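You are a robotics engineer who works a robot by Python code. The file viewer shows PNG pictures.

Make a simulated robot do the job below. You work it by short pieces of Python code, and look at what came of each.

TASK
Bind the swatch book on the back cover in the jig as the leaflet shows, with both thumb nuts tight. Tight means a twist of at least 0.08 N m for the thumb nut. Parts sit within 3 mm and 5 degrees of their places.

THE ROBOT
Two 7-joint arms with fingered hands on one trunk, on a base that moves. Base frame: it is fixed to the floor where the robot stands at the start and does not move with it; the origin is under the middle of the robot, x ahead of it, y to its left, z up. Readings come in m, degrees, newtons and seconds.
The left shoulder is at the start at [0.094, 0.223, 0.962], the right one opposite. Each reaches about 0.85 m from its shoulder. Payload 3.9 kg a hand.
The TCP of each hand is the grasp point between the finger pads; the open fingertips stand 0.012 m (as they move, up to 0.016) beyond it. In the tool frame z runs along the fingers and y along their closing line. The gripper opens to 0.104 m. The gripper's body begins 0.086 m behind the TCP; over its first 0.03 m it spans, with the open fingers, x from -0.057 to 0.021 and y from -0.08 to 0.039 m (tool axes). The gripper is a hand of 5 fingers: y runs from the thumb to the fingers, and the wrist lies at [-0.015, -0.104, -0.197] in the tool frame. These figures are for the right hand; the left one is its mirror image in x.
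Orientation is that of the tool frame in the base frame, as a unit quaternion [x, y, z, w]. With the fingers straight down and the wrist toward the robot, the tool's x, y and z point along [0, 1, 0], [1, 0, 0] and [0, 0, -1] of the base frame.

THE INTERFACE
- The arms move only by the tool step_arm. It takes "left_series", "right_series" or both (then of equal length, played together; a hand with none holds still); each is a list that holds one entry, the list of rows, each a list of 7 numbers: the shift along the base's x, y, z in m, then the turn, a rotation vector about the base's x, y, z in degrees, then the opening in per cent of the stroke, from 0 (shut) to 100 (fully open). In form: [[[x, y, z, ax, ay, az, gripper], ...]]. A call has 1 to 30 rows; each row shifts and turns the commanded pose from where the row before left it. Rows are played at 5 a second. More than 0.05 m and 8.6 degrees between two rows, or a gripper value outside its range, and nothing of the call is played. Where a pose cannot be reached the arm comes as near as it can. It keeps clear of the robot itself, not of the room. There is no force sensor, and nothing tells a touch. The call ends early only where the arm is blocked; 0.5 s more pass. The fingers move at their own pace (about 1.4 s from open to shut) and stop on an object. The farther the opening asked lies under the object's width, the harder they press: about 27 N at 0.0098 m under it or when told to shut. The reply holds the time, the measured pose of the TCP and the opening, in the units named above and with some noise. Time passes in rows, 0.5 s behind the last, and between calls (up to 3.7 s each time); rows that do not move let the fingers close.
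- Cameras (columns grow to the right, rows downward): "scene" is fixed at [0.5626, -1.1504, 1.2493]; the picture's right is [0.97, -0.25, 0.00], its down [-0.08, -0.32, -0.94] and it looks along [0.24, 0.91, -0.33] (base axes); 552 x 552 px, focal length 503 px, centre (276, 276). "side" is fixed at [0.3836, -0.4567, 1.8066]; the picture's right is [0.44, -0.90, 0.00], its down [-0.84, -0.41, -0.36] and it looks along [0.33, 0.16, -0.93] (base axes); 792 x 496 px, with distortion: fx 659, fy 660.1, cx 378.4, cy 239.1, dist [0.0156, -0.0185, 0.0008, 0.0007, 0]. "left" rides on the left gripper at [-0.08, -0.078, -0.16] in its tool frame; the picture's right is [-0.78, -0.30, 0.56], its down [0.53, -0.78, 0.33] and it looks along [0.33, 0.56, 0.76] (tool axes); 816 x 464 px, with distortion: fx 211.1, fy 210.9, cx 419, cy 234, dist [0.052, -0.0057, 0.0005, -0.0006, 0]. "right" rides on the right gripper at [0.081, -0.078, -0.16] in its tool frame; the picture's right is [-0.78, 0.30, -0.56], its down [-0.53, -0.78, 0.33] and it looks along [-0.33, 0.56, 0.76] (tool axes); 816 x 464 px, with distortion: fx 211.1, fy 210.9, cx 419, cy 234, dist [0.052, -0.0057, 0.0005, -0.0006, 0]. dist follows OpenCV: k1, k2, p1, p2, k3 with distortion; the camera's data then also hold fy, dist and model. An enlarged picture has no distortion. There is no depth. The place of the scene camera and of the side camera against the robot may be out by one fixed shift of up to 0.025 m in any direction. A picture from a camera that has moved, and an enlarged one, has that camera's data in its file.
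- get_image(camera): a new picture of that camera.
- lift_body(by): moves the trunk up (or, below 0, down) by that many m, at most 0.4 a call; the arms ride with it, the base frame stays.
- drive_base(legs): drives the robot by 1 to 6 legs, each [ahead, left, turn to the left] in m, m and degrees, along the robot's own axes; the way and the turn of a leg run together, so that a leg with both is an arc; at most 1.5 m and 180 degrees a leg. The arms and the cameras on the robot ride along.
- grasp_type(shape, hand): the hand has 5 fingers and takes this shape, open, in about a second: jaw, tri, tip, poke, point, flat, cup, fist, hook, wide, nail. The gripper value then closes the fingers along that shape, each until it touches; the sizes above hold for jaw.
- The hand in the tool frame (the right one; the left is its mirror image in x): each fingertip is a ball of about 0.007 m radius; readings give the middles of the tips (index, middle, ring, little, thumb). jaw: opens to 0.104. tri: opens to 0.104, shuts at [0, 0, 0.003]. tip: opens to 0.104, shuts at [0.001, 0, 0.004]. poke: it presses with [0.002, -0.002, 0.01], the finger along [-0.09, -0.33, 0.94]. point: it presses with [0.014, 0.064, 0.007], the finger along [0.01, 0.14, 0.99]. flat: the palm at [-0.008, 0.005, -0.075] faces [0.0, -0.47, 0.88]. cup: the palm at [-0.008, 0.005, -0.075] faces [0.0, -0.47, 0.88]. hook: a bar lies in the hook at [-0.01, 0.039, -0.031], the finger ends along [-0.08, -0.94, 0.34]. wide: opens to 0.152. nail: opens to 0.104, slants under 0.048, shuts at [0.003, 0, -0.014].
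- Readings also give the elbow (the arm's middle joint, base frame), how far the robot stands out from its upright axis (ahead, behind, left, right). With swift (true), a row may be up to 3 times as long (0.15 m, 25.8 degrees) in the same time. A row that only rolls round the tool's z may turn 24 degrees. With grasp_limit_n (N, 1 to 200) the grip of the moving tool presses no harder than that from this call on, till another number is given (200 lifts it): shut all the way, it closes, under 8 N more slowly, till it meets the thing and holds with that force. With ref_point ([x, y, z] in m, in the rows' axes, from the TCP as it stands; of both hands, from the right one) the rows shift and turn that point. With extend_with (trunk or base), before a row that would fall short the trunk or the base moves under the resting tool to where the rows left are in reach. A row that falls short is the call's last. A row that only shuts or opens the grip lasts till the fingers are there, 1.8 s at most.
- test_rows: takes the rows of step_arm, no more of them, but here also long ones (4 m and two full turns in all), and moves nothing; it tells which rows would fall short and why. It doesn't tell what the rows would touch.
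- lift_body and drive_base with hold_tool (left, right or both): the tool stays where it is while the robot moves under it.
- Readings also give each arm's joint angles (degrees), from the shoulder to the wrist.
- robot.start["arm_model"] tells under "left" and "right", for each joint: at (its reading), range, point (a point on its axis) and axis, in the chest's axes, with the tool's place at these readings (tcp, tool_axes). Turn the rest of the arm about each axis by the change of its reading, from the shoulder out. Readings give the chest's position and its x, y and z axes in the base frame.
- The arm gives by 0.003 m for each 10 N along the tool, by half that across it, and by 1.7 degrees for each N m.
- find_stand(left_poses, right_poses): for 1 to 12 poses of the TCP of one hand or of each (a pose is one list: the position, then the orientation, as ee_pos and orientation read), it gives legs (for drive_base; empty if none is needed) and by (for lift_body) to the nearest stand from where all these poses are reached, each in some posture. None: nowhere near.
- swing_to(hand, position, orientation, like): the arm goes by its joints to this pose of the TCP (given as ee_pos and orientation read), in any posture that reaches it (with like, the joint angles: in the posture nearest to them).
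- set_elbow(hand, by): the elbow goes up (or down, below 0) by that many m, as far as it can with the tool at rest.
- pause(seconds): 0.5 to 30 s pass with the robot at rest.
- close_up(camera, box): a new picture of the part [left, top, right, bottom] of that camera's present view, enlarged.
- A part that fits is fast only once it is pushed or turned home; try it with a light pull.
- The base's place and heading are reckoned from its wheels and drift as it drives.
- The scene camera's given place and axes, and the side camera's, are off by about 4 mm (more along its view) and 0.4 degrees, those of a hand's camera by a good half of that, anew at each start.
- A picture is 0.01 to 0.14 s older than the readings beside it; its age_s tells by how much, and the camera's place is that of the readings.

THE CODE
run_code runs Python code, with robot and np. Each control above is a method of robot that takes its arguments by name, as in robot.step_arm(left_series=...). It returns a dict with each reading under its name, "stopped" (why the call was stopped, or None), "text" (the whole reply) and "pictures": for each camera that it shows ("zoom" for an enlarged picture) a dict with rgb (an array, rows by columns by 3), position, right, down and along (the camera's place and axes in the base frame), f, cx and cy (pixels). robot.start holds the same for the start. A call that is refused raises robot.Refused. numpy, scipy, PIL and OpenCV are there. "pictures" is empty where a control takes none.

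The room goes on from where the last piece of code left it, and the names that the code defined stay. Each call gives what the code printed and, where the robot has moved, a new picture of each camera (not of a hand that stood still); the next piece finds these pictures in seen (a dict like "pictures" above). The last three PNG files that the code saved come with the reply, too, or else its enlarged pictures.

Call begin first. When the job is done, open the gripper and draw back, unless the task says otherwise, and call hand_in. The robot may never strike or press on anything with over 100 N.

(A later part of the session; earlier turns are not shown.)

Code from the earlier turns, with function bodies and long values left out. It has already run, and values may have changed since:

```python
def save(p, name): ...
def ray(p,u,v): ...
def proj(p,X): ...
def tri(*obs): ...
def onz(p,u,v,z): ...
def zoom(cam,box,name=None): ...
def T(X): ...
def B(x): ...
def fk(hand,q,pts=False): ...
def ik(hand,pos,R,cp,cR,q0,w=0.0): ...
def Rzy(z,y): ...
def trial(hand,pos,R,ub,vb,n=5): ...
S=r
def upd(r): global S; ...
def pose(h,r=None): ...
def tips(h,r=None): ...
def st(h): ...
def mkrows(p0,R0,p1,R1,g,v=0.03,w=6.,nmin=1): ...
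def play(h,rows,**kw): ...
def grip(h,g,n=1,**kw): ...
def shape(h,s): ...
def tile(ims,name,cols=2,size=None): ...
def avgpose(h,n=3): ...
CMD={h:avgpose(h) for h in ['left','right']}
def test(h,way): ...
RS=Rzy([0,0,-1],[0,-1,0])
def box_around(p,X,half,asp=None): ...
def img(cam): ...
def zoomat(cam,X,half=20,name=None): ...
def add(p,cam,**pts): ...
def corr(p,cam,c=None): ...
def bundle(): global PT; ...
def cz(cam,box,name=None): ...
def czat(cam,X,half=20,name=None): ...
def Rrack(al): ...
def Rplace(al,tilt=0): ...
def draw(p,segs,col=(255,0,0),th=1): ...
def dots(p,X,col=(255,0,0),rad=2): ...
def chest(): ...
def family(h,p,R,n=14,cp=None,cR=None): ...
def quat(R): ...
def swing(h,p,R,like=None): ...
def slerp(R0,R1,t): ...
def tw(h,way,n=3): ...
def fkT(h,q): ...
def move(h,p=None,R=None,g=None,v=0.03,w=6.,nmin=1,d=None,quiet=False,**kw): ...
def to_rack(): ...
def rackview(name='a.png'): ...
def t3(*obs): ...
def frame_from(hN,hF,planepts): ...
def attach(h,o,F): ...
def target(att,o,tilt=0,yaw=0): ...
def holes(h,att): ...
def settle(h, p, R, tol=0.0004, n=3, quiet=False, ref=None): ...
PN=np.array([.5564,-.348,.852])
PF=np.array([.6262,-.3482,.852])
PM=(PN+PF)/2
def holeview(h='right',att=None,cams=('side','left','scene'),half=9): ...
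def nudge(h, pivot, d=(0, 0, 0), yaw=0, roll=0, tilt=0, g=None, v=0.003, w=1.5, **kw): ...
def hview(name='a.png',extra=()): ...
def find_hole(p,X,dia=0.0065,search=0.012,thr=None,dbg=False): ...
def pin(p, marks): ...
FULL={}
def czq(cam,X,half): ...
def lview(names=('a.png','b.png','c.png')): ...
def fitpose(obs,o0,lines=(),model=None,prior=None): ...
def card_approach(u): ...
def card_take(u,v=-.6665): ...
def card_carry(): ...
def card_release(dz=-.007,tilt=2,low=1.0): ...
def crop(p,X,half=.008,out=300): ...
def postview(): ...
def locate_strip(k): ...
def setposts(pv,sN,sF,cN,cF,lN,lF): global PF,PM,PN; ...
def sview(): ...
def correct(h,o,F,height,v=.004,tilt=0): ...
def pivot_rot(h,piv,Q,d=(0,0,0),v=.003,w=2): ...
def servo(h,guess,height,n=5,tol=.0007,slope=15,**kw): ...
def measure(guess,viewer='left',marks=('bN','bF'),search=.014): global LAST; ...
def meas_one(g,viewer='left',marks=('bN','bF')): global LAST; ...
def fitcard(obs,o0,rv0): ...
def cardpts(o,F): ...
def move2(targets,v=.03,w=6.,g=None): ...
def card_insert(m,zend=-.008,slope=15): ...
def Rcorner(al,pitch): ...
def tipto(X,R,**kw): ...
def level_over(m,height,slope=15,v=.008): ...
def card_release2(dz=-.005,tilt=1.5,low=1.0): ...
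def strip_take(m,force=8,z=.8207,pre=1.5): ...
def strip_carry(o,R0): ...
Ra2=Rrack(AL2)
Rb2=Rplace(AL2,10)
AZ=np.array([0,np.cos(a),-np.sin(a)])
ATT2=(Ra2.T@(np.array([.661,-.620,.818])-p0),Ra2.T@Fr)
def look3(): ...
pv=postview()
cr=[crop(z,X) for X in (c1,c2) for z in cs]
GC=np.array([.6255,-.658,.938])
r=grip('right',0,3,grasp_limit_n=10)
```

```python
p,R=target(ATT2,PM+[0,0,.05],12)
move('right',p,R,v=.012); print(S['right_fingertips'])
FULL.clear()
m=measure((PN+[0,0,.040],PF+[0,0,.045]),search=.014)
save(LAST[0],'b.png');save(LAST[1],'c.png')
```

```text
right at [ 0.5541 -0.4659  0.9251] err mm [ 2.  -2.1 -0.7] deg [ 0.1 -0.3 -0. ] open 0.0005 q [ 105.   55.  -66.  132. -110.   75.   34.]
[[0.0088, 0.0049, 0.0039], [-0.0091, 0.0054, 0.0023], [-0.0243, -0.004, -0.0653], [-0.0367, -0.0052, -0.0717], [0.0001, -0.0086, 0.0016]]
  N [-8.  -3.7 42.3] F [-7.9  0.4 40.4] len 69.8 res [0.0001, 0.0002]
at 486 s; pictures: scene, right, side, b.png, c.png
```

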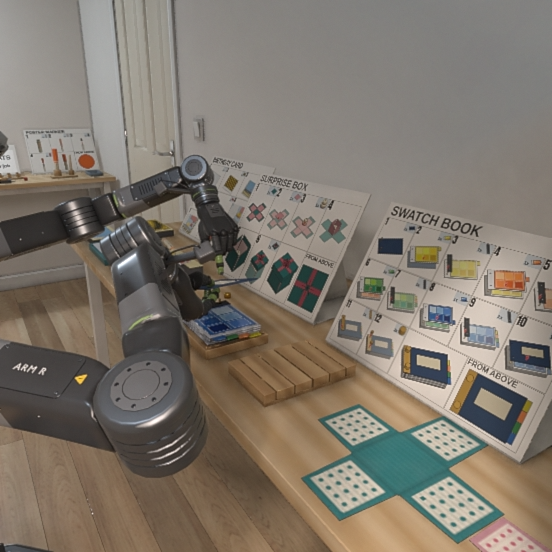

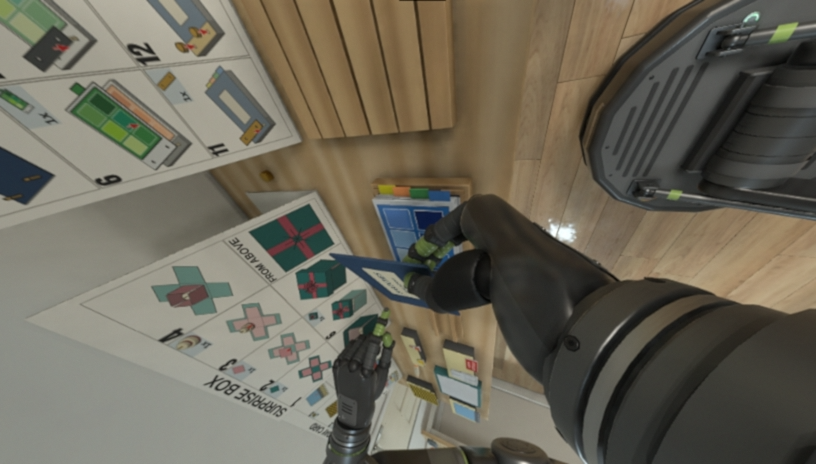

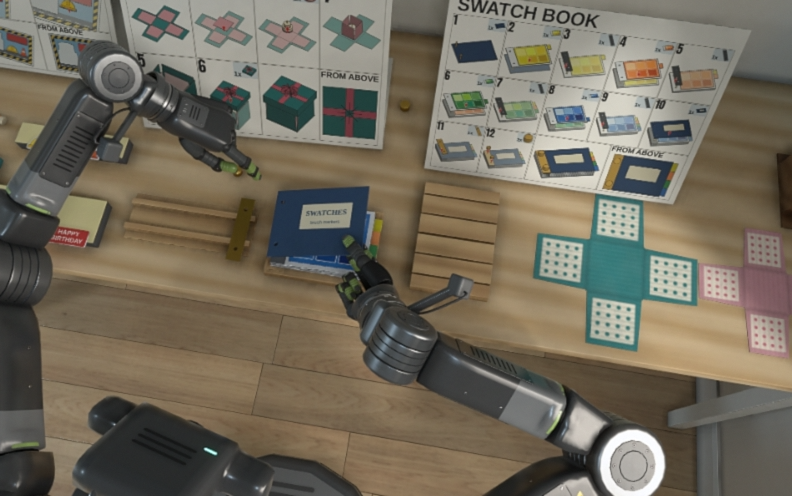

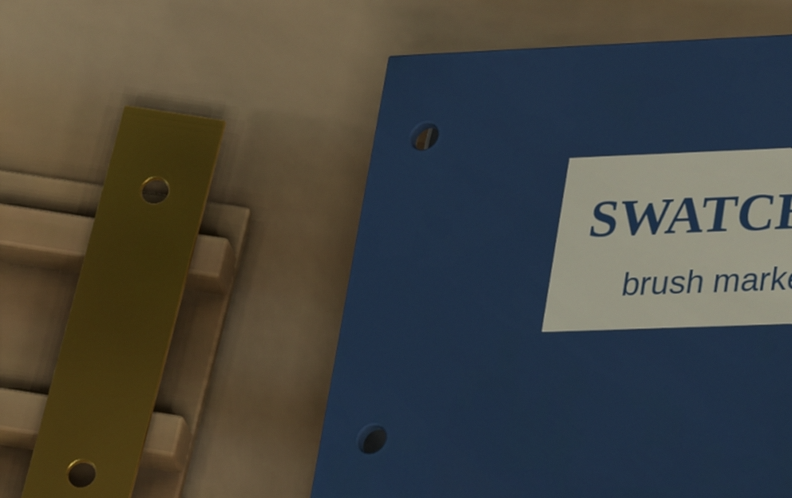

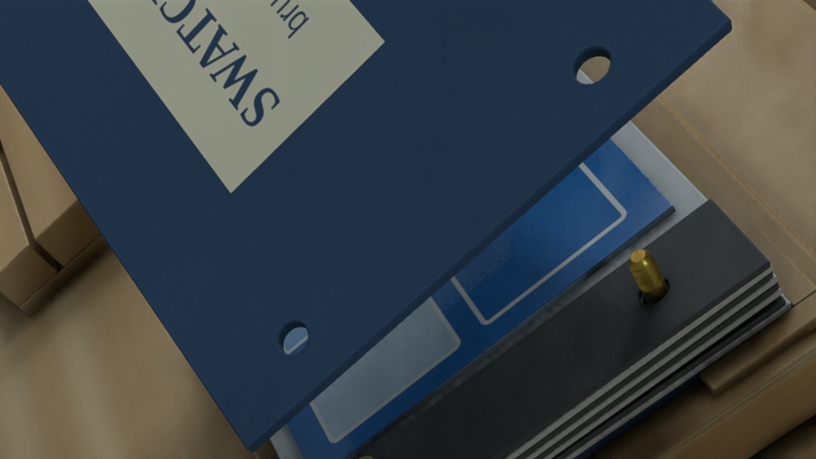

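```python
g=servo('right',m,.014,n=4,tol=.001,slope=14)
print(g)
if g:
    g=servo('right',g,.0055,n=6,tol=.0006,slope=14)
    print(g,S['right_fingertips'])
hview()
czat('right',[PN,PF,PM+[0,-.15,0]],15,'c.png');
```

```text
N [-8.  -3.7 42.4] F [-7.9  0.6 40.6] len 69.8 res [0.0001, 0.0002]
     slope 15.6
  N [-1.1 -0.6 13.6] F [-0.8 -0.2 12.5] len 69.9 res [0.0003, 0.0005]
     slope 15.8
[array([ 0.5553, -0.3485,  0.8645]), array([ 0.6251, -0.3481,  0.8639])]
  N [-1.  -0.4 13.8] F [-0.8 -0.2 12.7] len 69.8 res [0.0003, 0.0005]
     slope 15.7
  N [0.6 0.2 6. ] F [ 0.7 -0.1  4.8] len 69.7 res [0.0002, 0.0003]
     slope 15.9
  N [ 0.5 -0.6  5.2] F [ 0.7 -1.1  3.9] len 69.7 res [0.0002, 0.0003]
     slope 16.2
  N [-0.4  0.9  6.7] F [-0.3  1.5  5.5] len 69.7 res [0.0002, 0.0003]
     slope 16.3
  N [-0.9  0.4  6. ] F [-0.9  0.8  5. ] len 69.6 res [0.0004, 0.0005]
     slope 15.7
  N [ 0.3 -0.4  6.8] F [ 0.4 -0.7  5.5] len 69.7 res [0.0001, 0.0002]
     slope 15.8
False [[0.0088, 0.0049, 0.0039], [-0.0091, 0.0054, 0.0023], [-0.0243, -0.004, -0.0653], [-0.0367, -0.0052, -0.0717], [0.0002, -0.0075, 0.0021]]
at 491 s; pictures: scene, right, side, a.png, b.png, c.png
```

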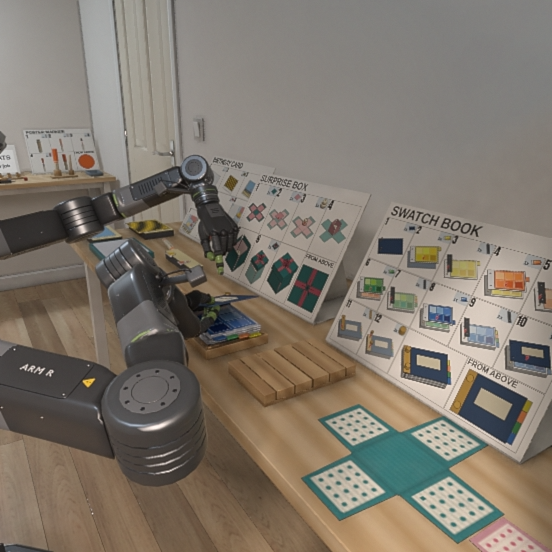

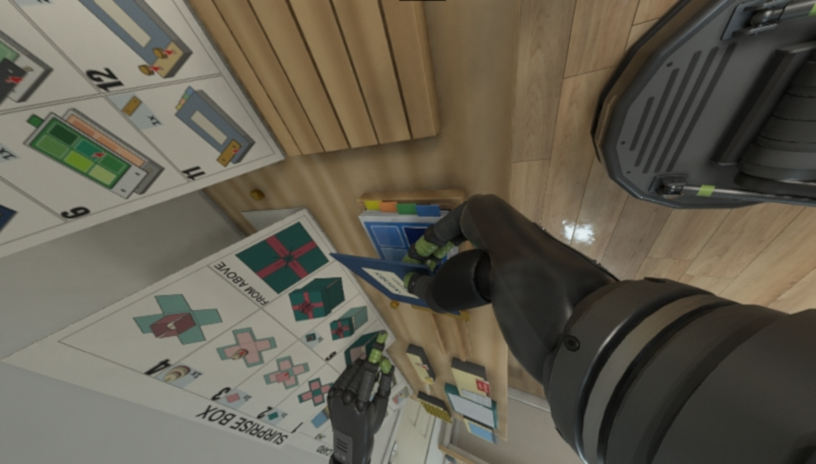

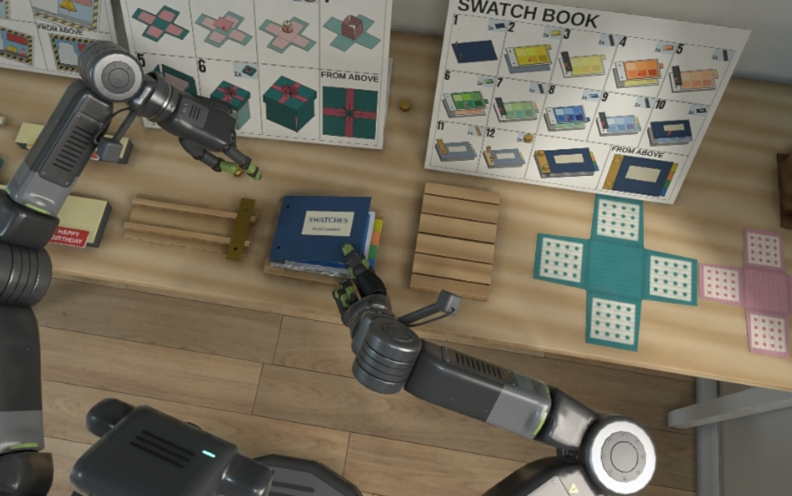

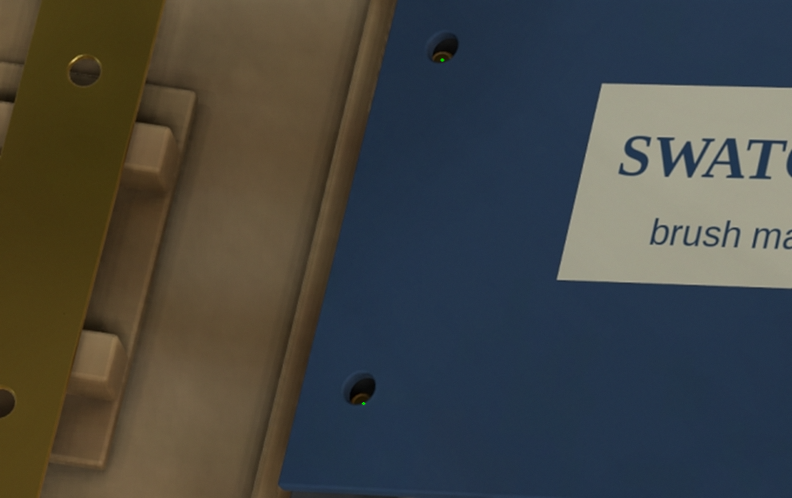

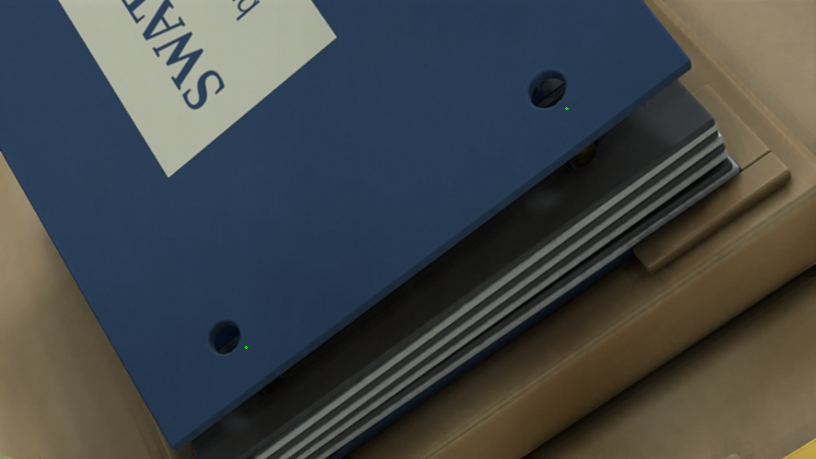

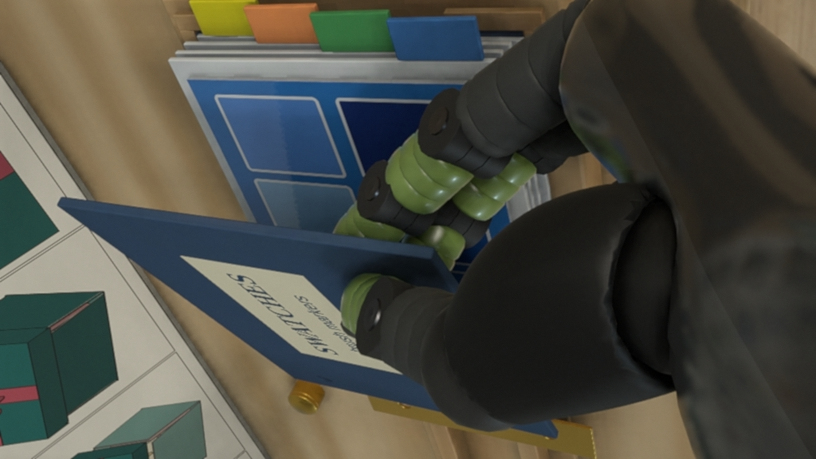

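```python
o=PM+[.0003,-.0005,.006]
nudge('right',o,d=(-.0002,.0007,-.0012),roll=-.9,tilt=-2.2,v=.003,w=2)
m=measure((PN+[0,0,.005],PF+[0,0,.005]))
hview();
```

```text
right at [ 0.5547 -0.4634  0.8846] err mm [ 2.6 -2.3  0.4] deg [ 0.1 -0.1  0. ] open 0.0005 q [  98.   55.  -70.  136. -124.   72.   43.]
  N [-0.1 -0.2  4.8] F [ 0.  -0.8  4.6] len 69.7 res [0.0002, 0.0003]
at 492 s; pictures: scene, right, side, a.png, b.png
```

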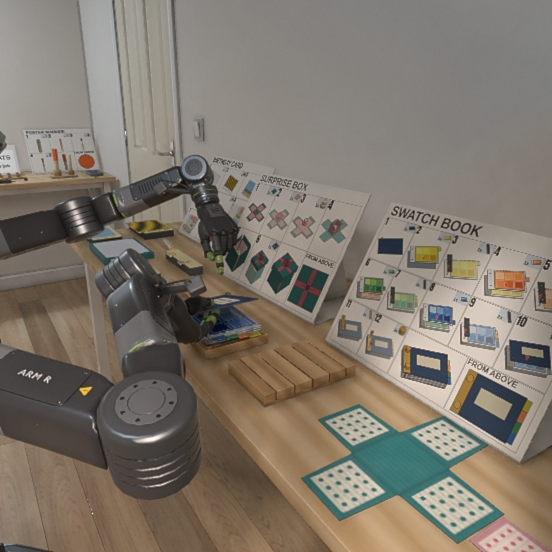

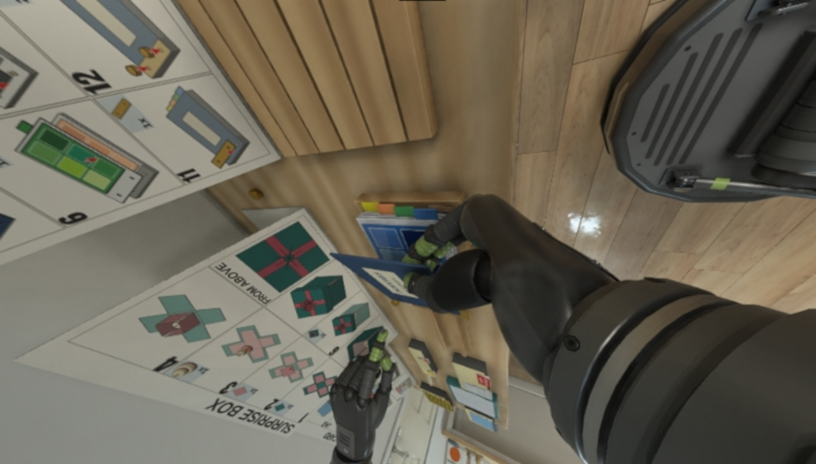

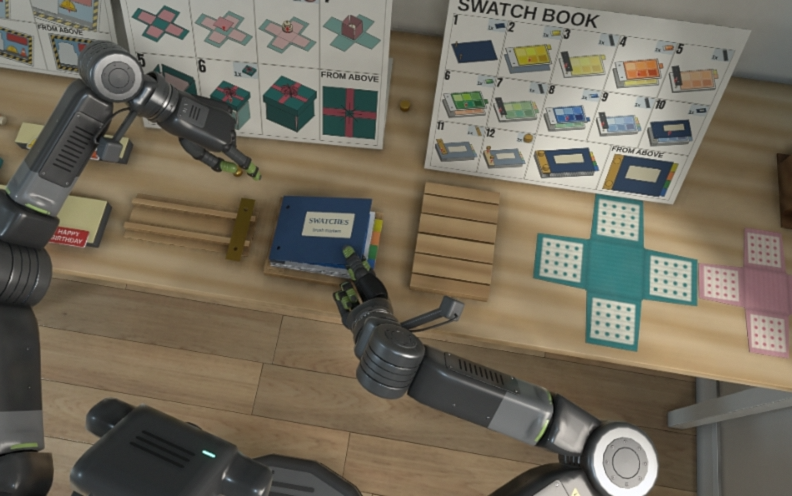

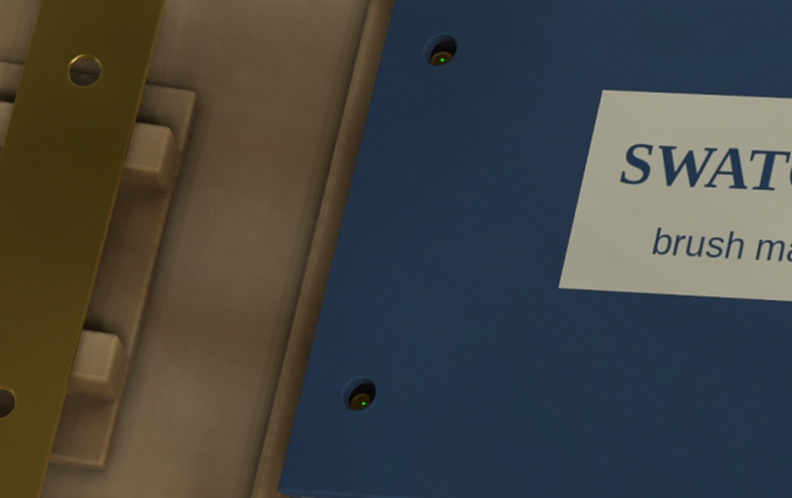

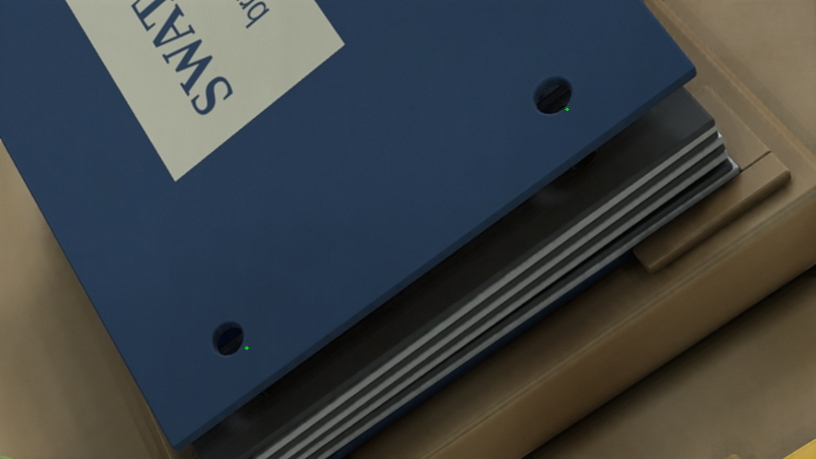

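```python
nudge('right',PM+[0,0,.005],d=(0,.0006,-.002),yaw=.35,v=.002,w=1)
m=measure((PN+[0,0,.003],PF+[0,0,.003]))
move('right',d=[0,0,-.005],v=.002)
hview(); print(S['right_fingertips'])
czat('right',[PN,PF,PM+[0,-.15,0]],15,'c.png');
```

```text
right at [ 0.554  -0.4635  0.8817] err mm [ 1.2 -2.8 -0.5] deg [ 0.2 -0.   0.3] open 0.0005 q [  97.   55.  -70.  136. -124.   71.   42.]
  N [-0.7  0.1  3.4] F [-0.5  0.3  3.1] len 69.8 res [0.0002, 0.0003]
right at [ 0.5556 -0.4633  0.8761] err mm [ 2.8 -2.6 -1.1] deg [0.3 0.  0.2] open 0.0005 q [  96.   55.  -71.  136. -125.   70.   42.]
[[0.0088, 0.0049, 0.0039], [-0.0091, 0.0054, 0.0023], [-0.0243, -0.004, -0.0653], [-0.0367, -0.0052, -0.0717], [0.0004, -0.0081, 0.0028]]
at 493 s; pictures: scene, right, side, a.png, b.png, c.png
```

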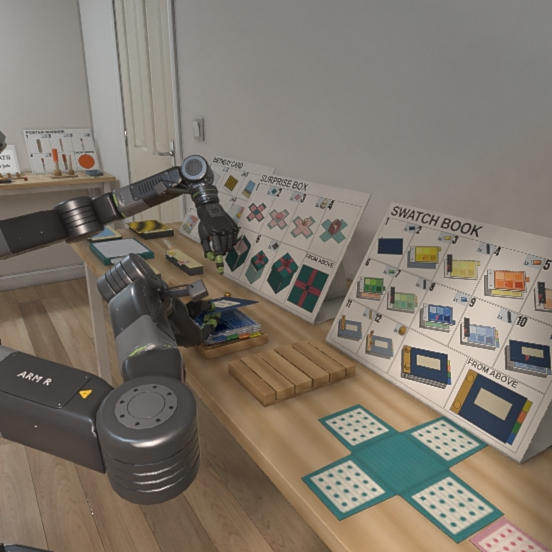

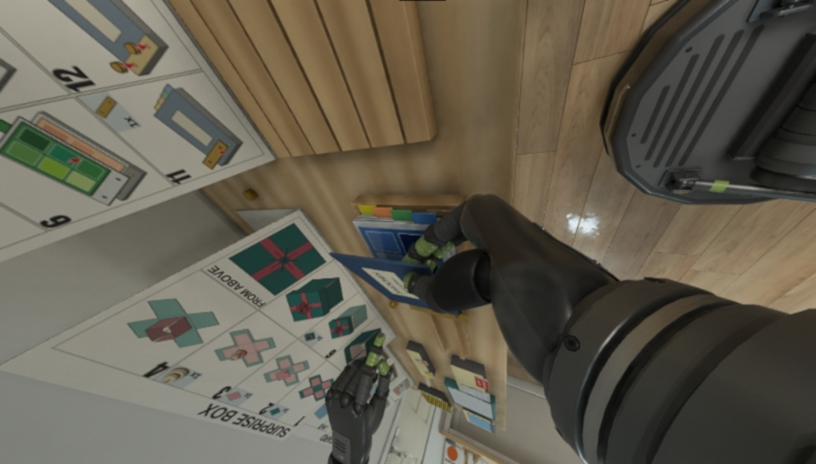

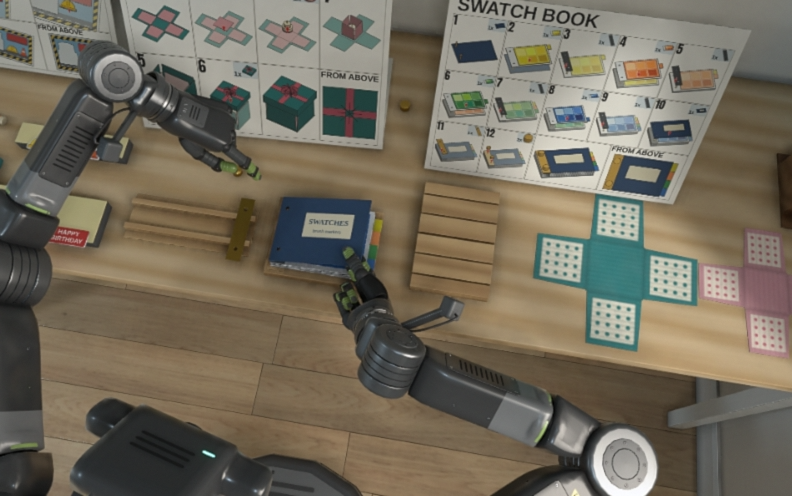

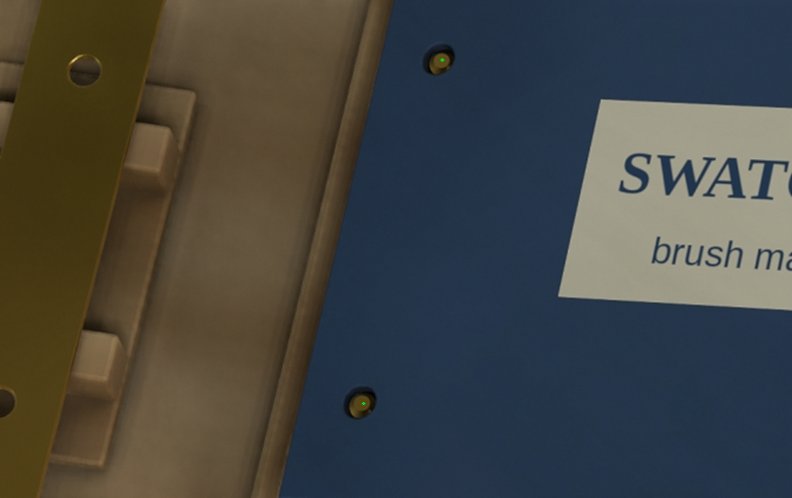

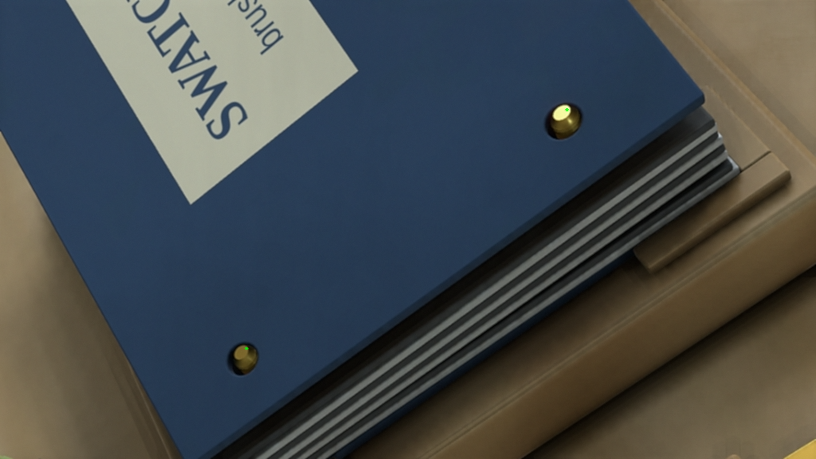

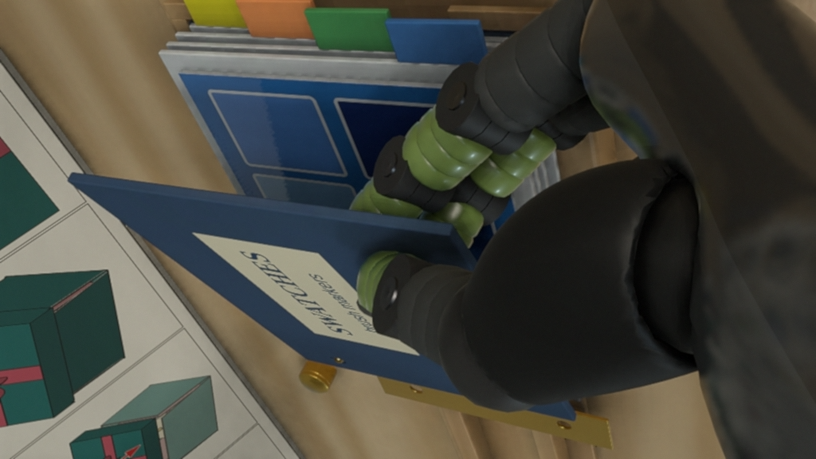

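```python
move('right',d=[0,0,-.0028],v=.002)
z0=czat('left',[PN,PF,PN-[0,0,.02],PF-[0,0,.02],PN+[0,0,.01],PF+[0,0,.01]],10)
tipto([.60,-.33,.885],RS,quiet=True)
tipto([.580,-.351,.865],RS,v=.015,quiet=True)
tipto([.580,-.351,.848],RS,v=.005)
z1=czat('left',[PN,PF,PN-[0,0,.02],PF-[0,0,.02],PN+[0,0,.01],PF+[0,0,.01]],10)
tile([z0,z1],'a.png',cols=1)
cz('scene',[165,285,270,370],'b.png'); czat('right',[PN,PF,PM+[0,-.15,0]],15,'c.png');
```

```text
right at [ 0.5548 -0.4633  0.8766] err mm [ 2.  -2.6  2.2] deg [ 0.3 -0.   0.2] open 0.0005 q [  96.   55.  -71.  136. -126.   70.   42.]
left at [ 0.5941 -0.2875  0.8546] err mm [ 0.1 -0.5 -0.4] deg [-0.3  0.1  0.2] open 0.0961 q [103.  31. -66.  81. 106. -82. -39.]
at 498 s; pictures: scene, left, side, a.png, b.png, c.png
```

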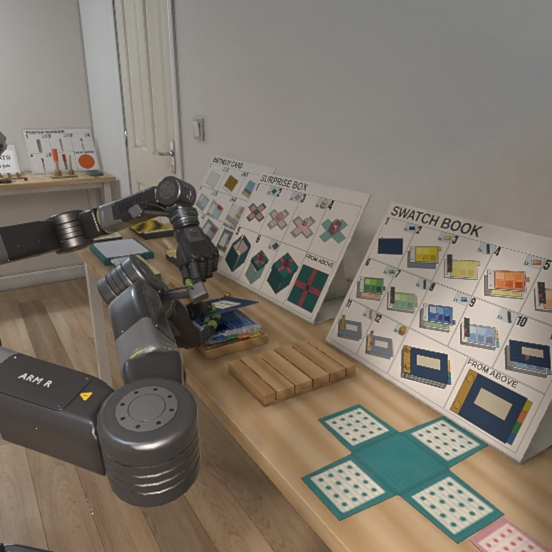

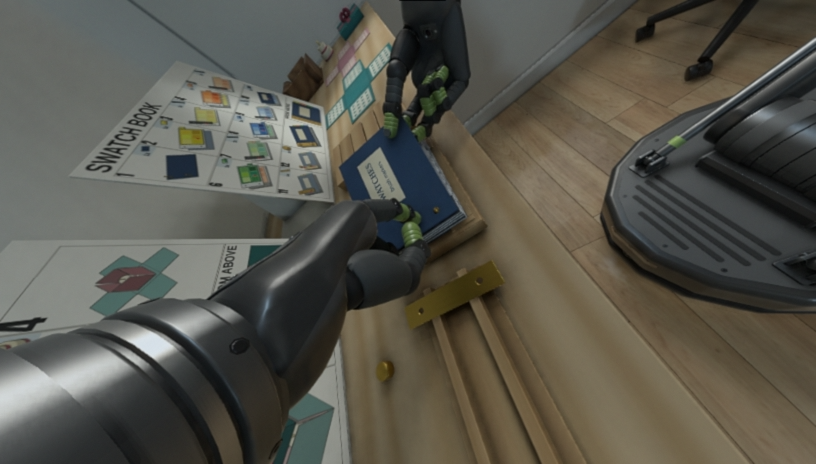

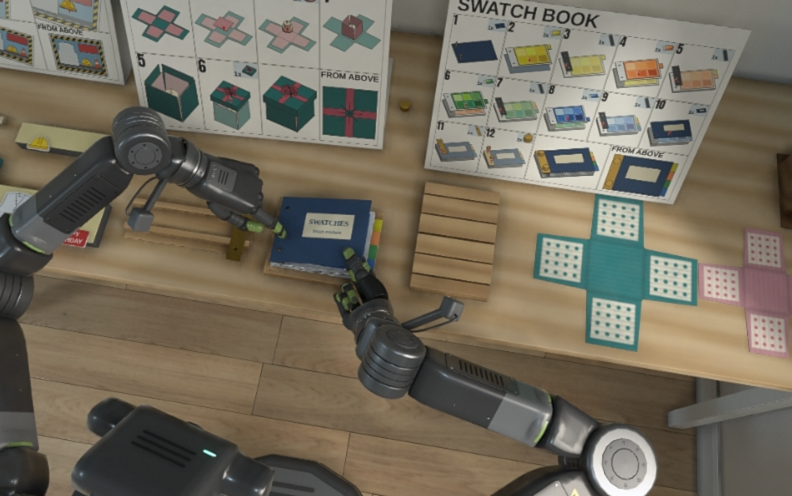

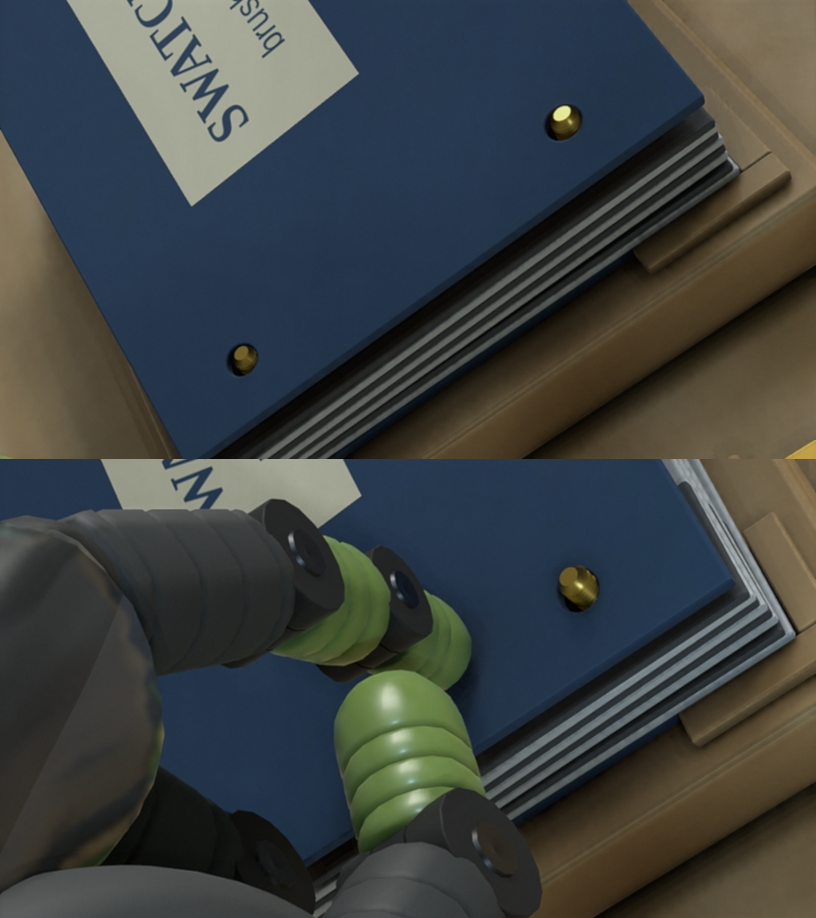

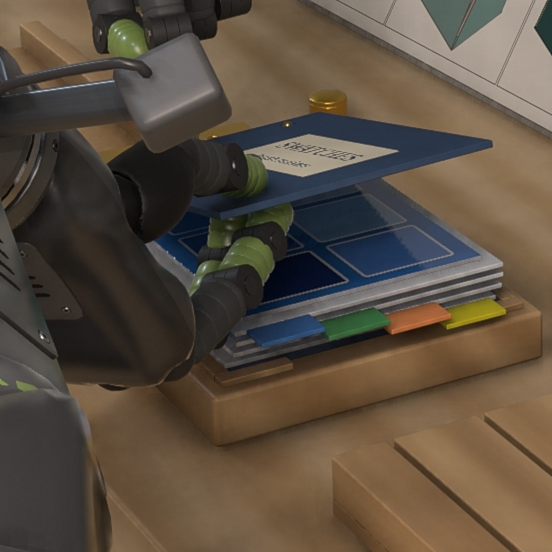

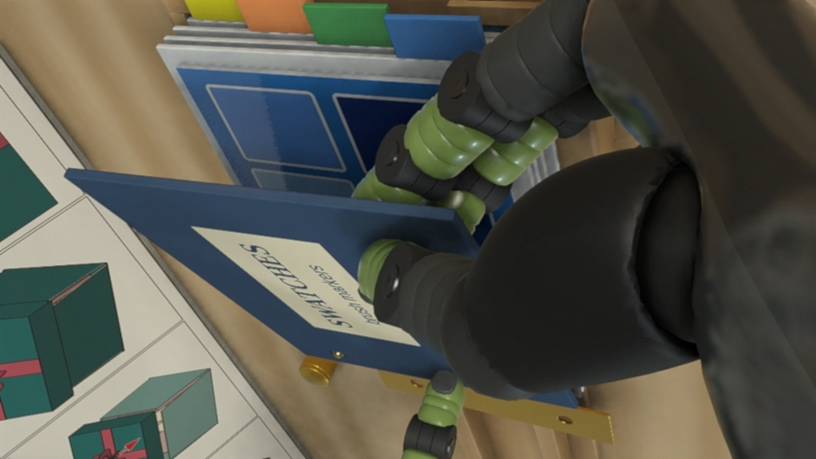

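```python
nudge('right',PM+[0,0,-.004],tilt=1.8,v=.003)
tipto([.580,-.351,.8455],RS,v=.002)
grip('right',8,1)
z1=czat('left',[PN,PF,PN-[0,0,.02],PF-[0,0,.02],PN+[0,0,.01],PF+[0,0,.01]],10,'a.png')
cz('scene',[165,285,270,370],'b.png'); czat('right',[PN,PF,PM+[0,-.15,0]],15,'c.png'); print(tips('right'))
```

```text
right at [ 0.5562 -0.4613  0.8788] err mm [ 3.4 -1.5  0.9] deg [0.2 0.  0.2] open 0.0005 q [  98.   54.  -71.  136. -124.   73.   42.]
left at [ 0.5943 -0.2873  0.8536] err mm [ 0.3 -0.3  1.1] deg [-0.1  0.1  0. ] open 0.0961 q [103.  31. -66.  81. 106. -82. -39.]
[[ 0.5663 -0.4664  0.8719]
 [ 0.5551 -0.4551  0.8664]
 [ 0.4886 -0.4786  0.8846]
 [ 0.4767 -0.4732  0.8846]
 [ 0.5577 -0.4567  0.8898]]
at 500 s; pictures: scene, right, left, side, a.png, b.png, c.png
```

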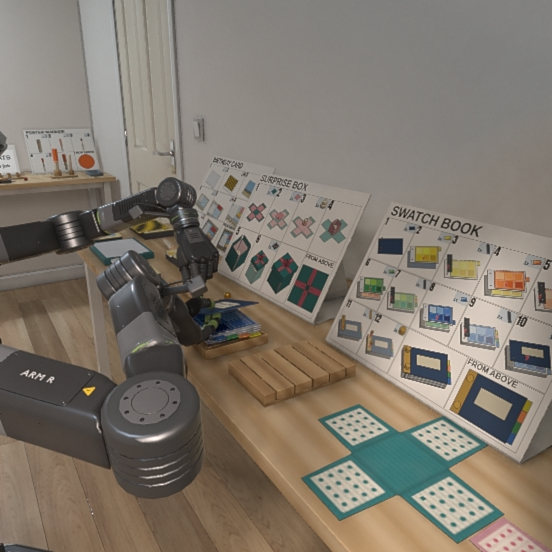

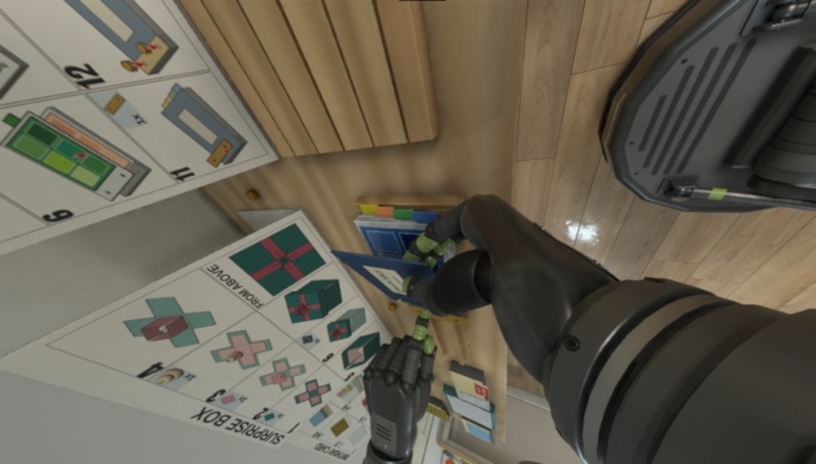

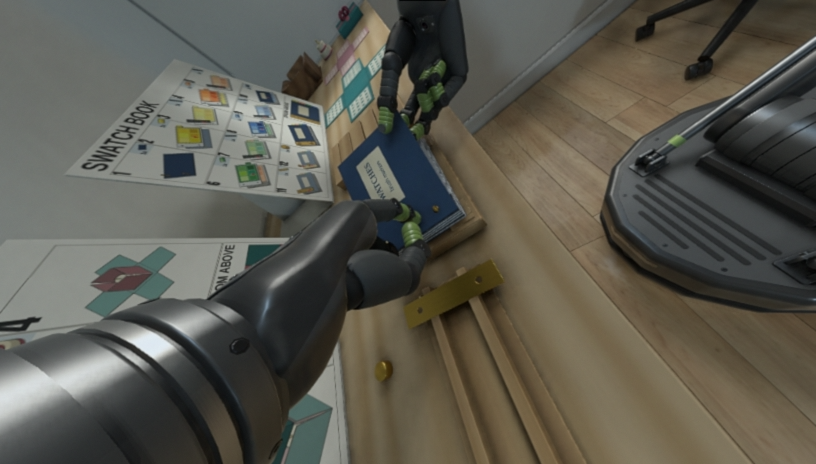

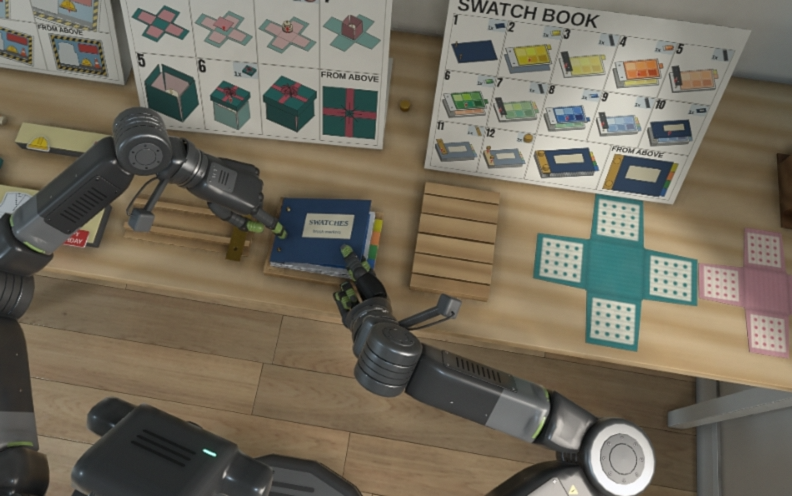

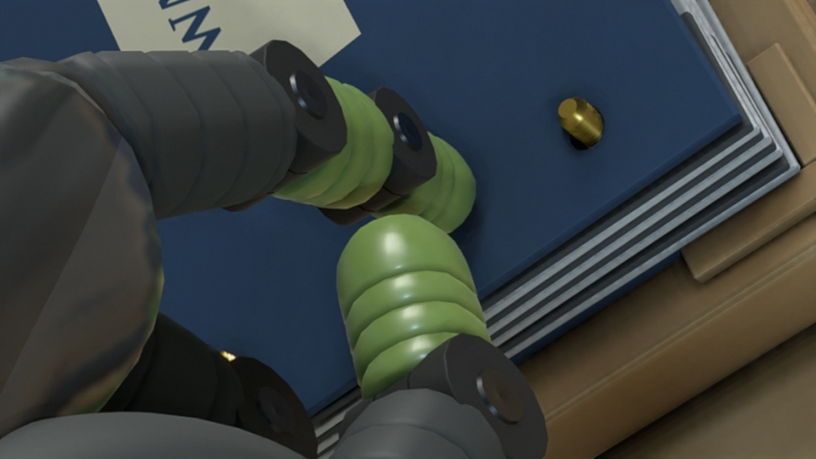

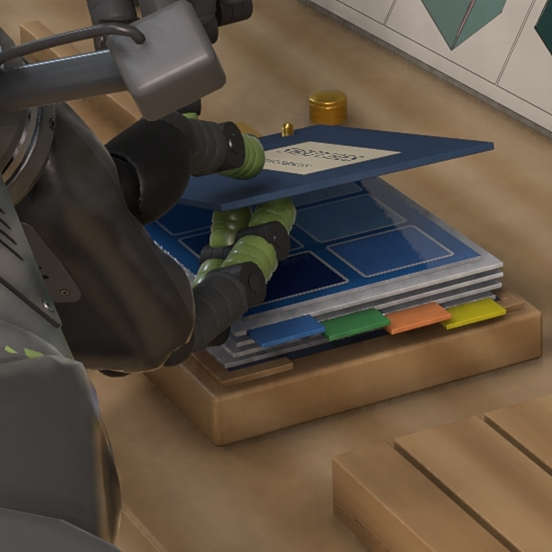

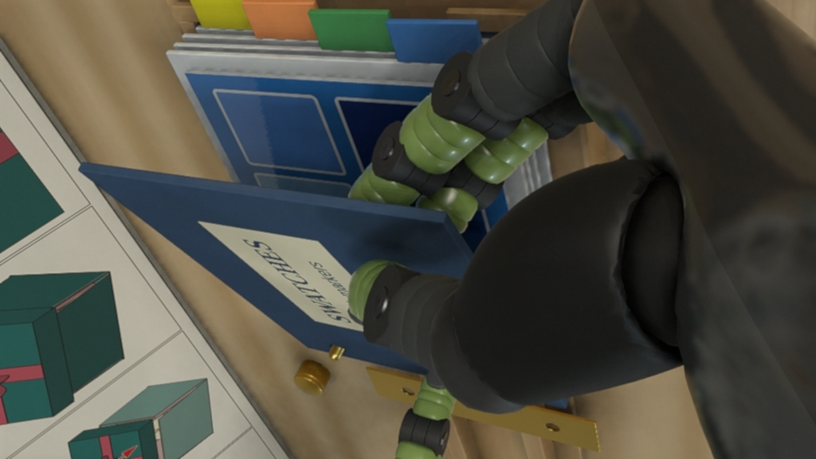

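```python
p0,R0=CMD['right']; ims=[]
for d in [(-.007,-.007,-.001),(-.013,-.013,-.005),(-.019,-.019,-.010),(-.026,-.031,-.013)]:
    move('right',p0+np.array(d),v=.003); ims.append(czat('right',[PN,PF,PM+[0,-.15,0],PM+[-.06,-.15,0]],15))
tile(ims,'a.png')
z1=czat('left',[PN,PF,PN-[0,0,.02],PF-[0,0,.02],PN+[0,0,.01],PF+[0,0,.01]],10,'b.png')
cz('scene',[165,285,270,370],'c.png');
```

```text
right at [ 0.5477 -0.4696  0.8766] err mm [ 1.9 -2.7 -0.3] deg [ 0.3 -0.   0.2] open 0.0042 q [  97.   56.  -70.  138. -124.   72.   42.]
right at [ 0.5426 -0.4748  0.8716] err mm [ 2.8 -2.  -1.3] deg [ 0.3 -0.   0.2] open 0.0042 q [  96.   58.  -70.  139. -124.   72.   42.]
right at [ 0.5365 -0.4807  0.8664] err mm [ 2.7 -1.8 -1.5] deg [ 0.1 -0.   0.1] open 0.0042 q [  95.   60.  -70.  140. -125.   71.   42.]
right at [ 0.5294 -0.4937  0.8652] err mm [ 2.6 -2.8  0.3] deg [ 0.1 -0.   0.1] open 0.0068 q [  94.   63.  -70.  142. -124.   69.   40.]
at 505 s; pictures: scene, right, left, side, a.png, b.png, c.png
```

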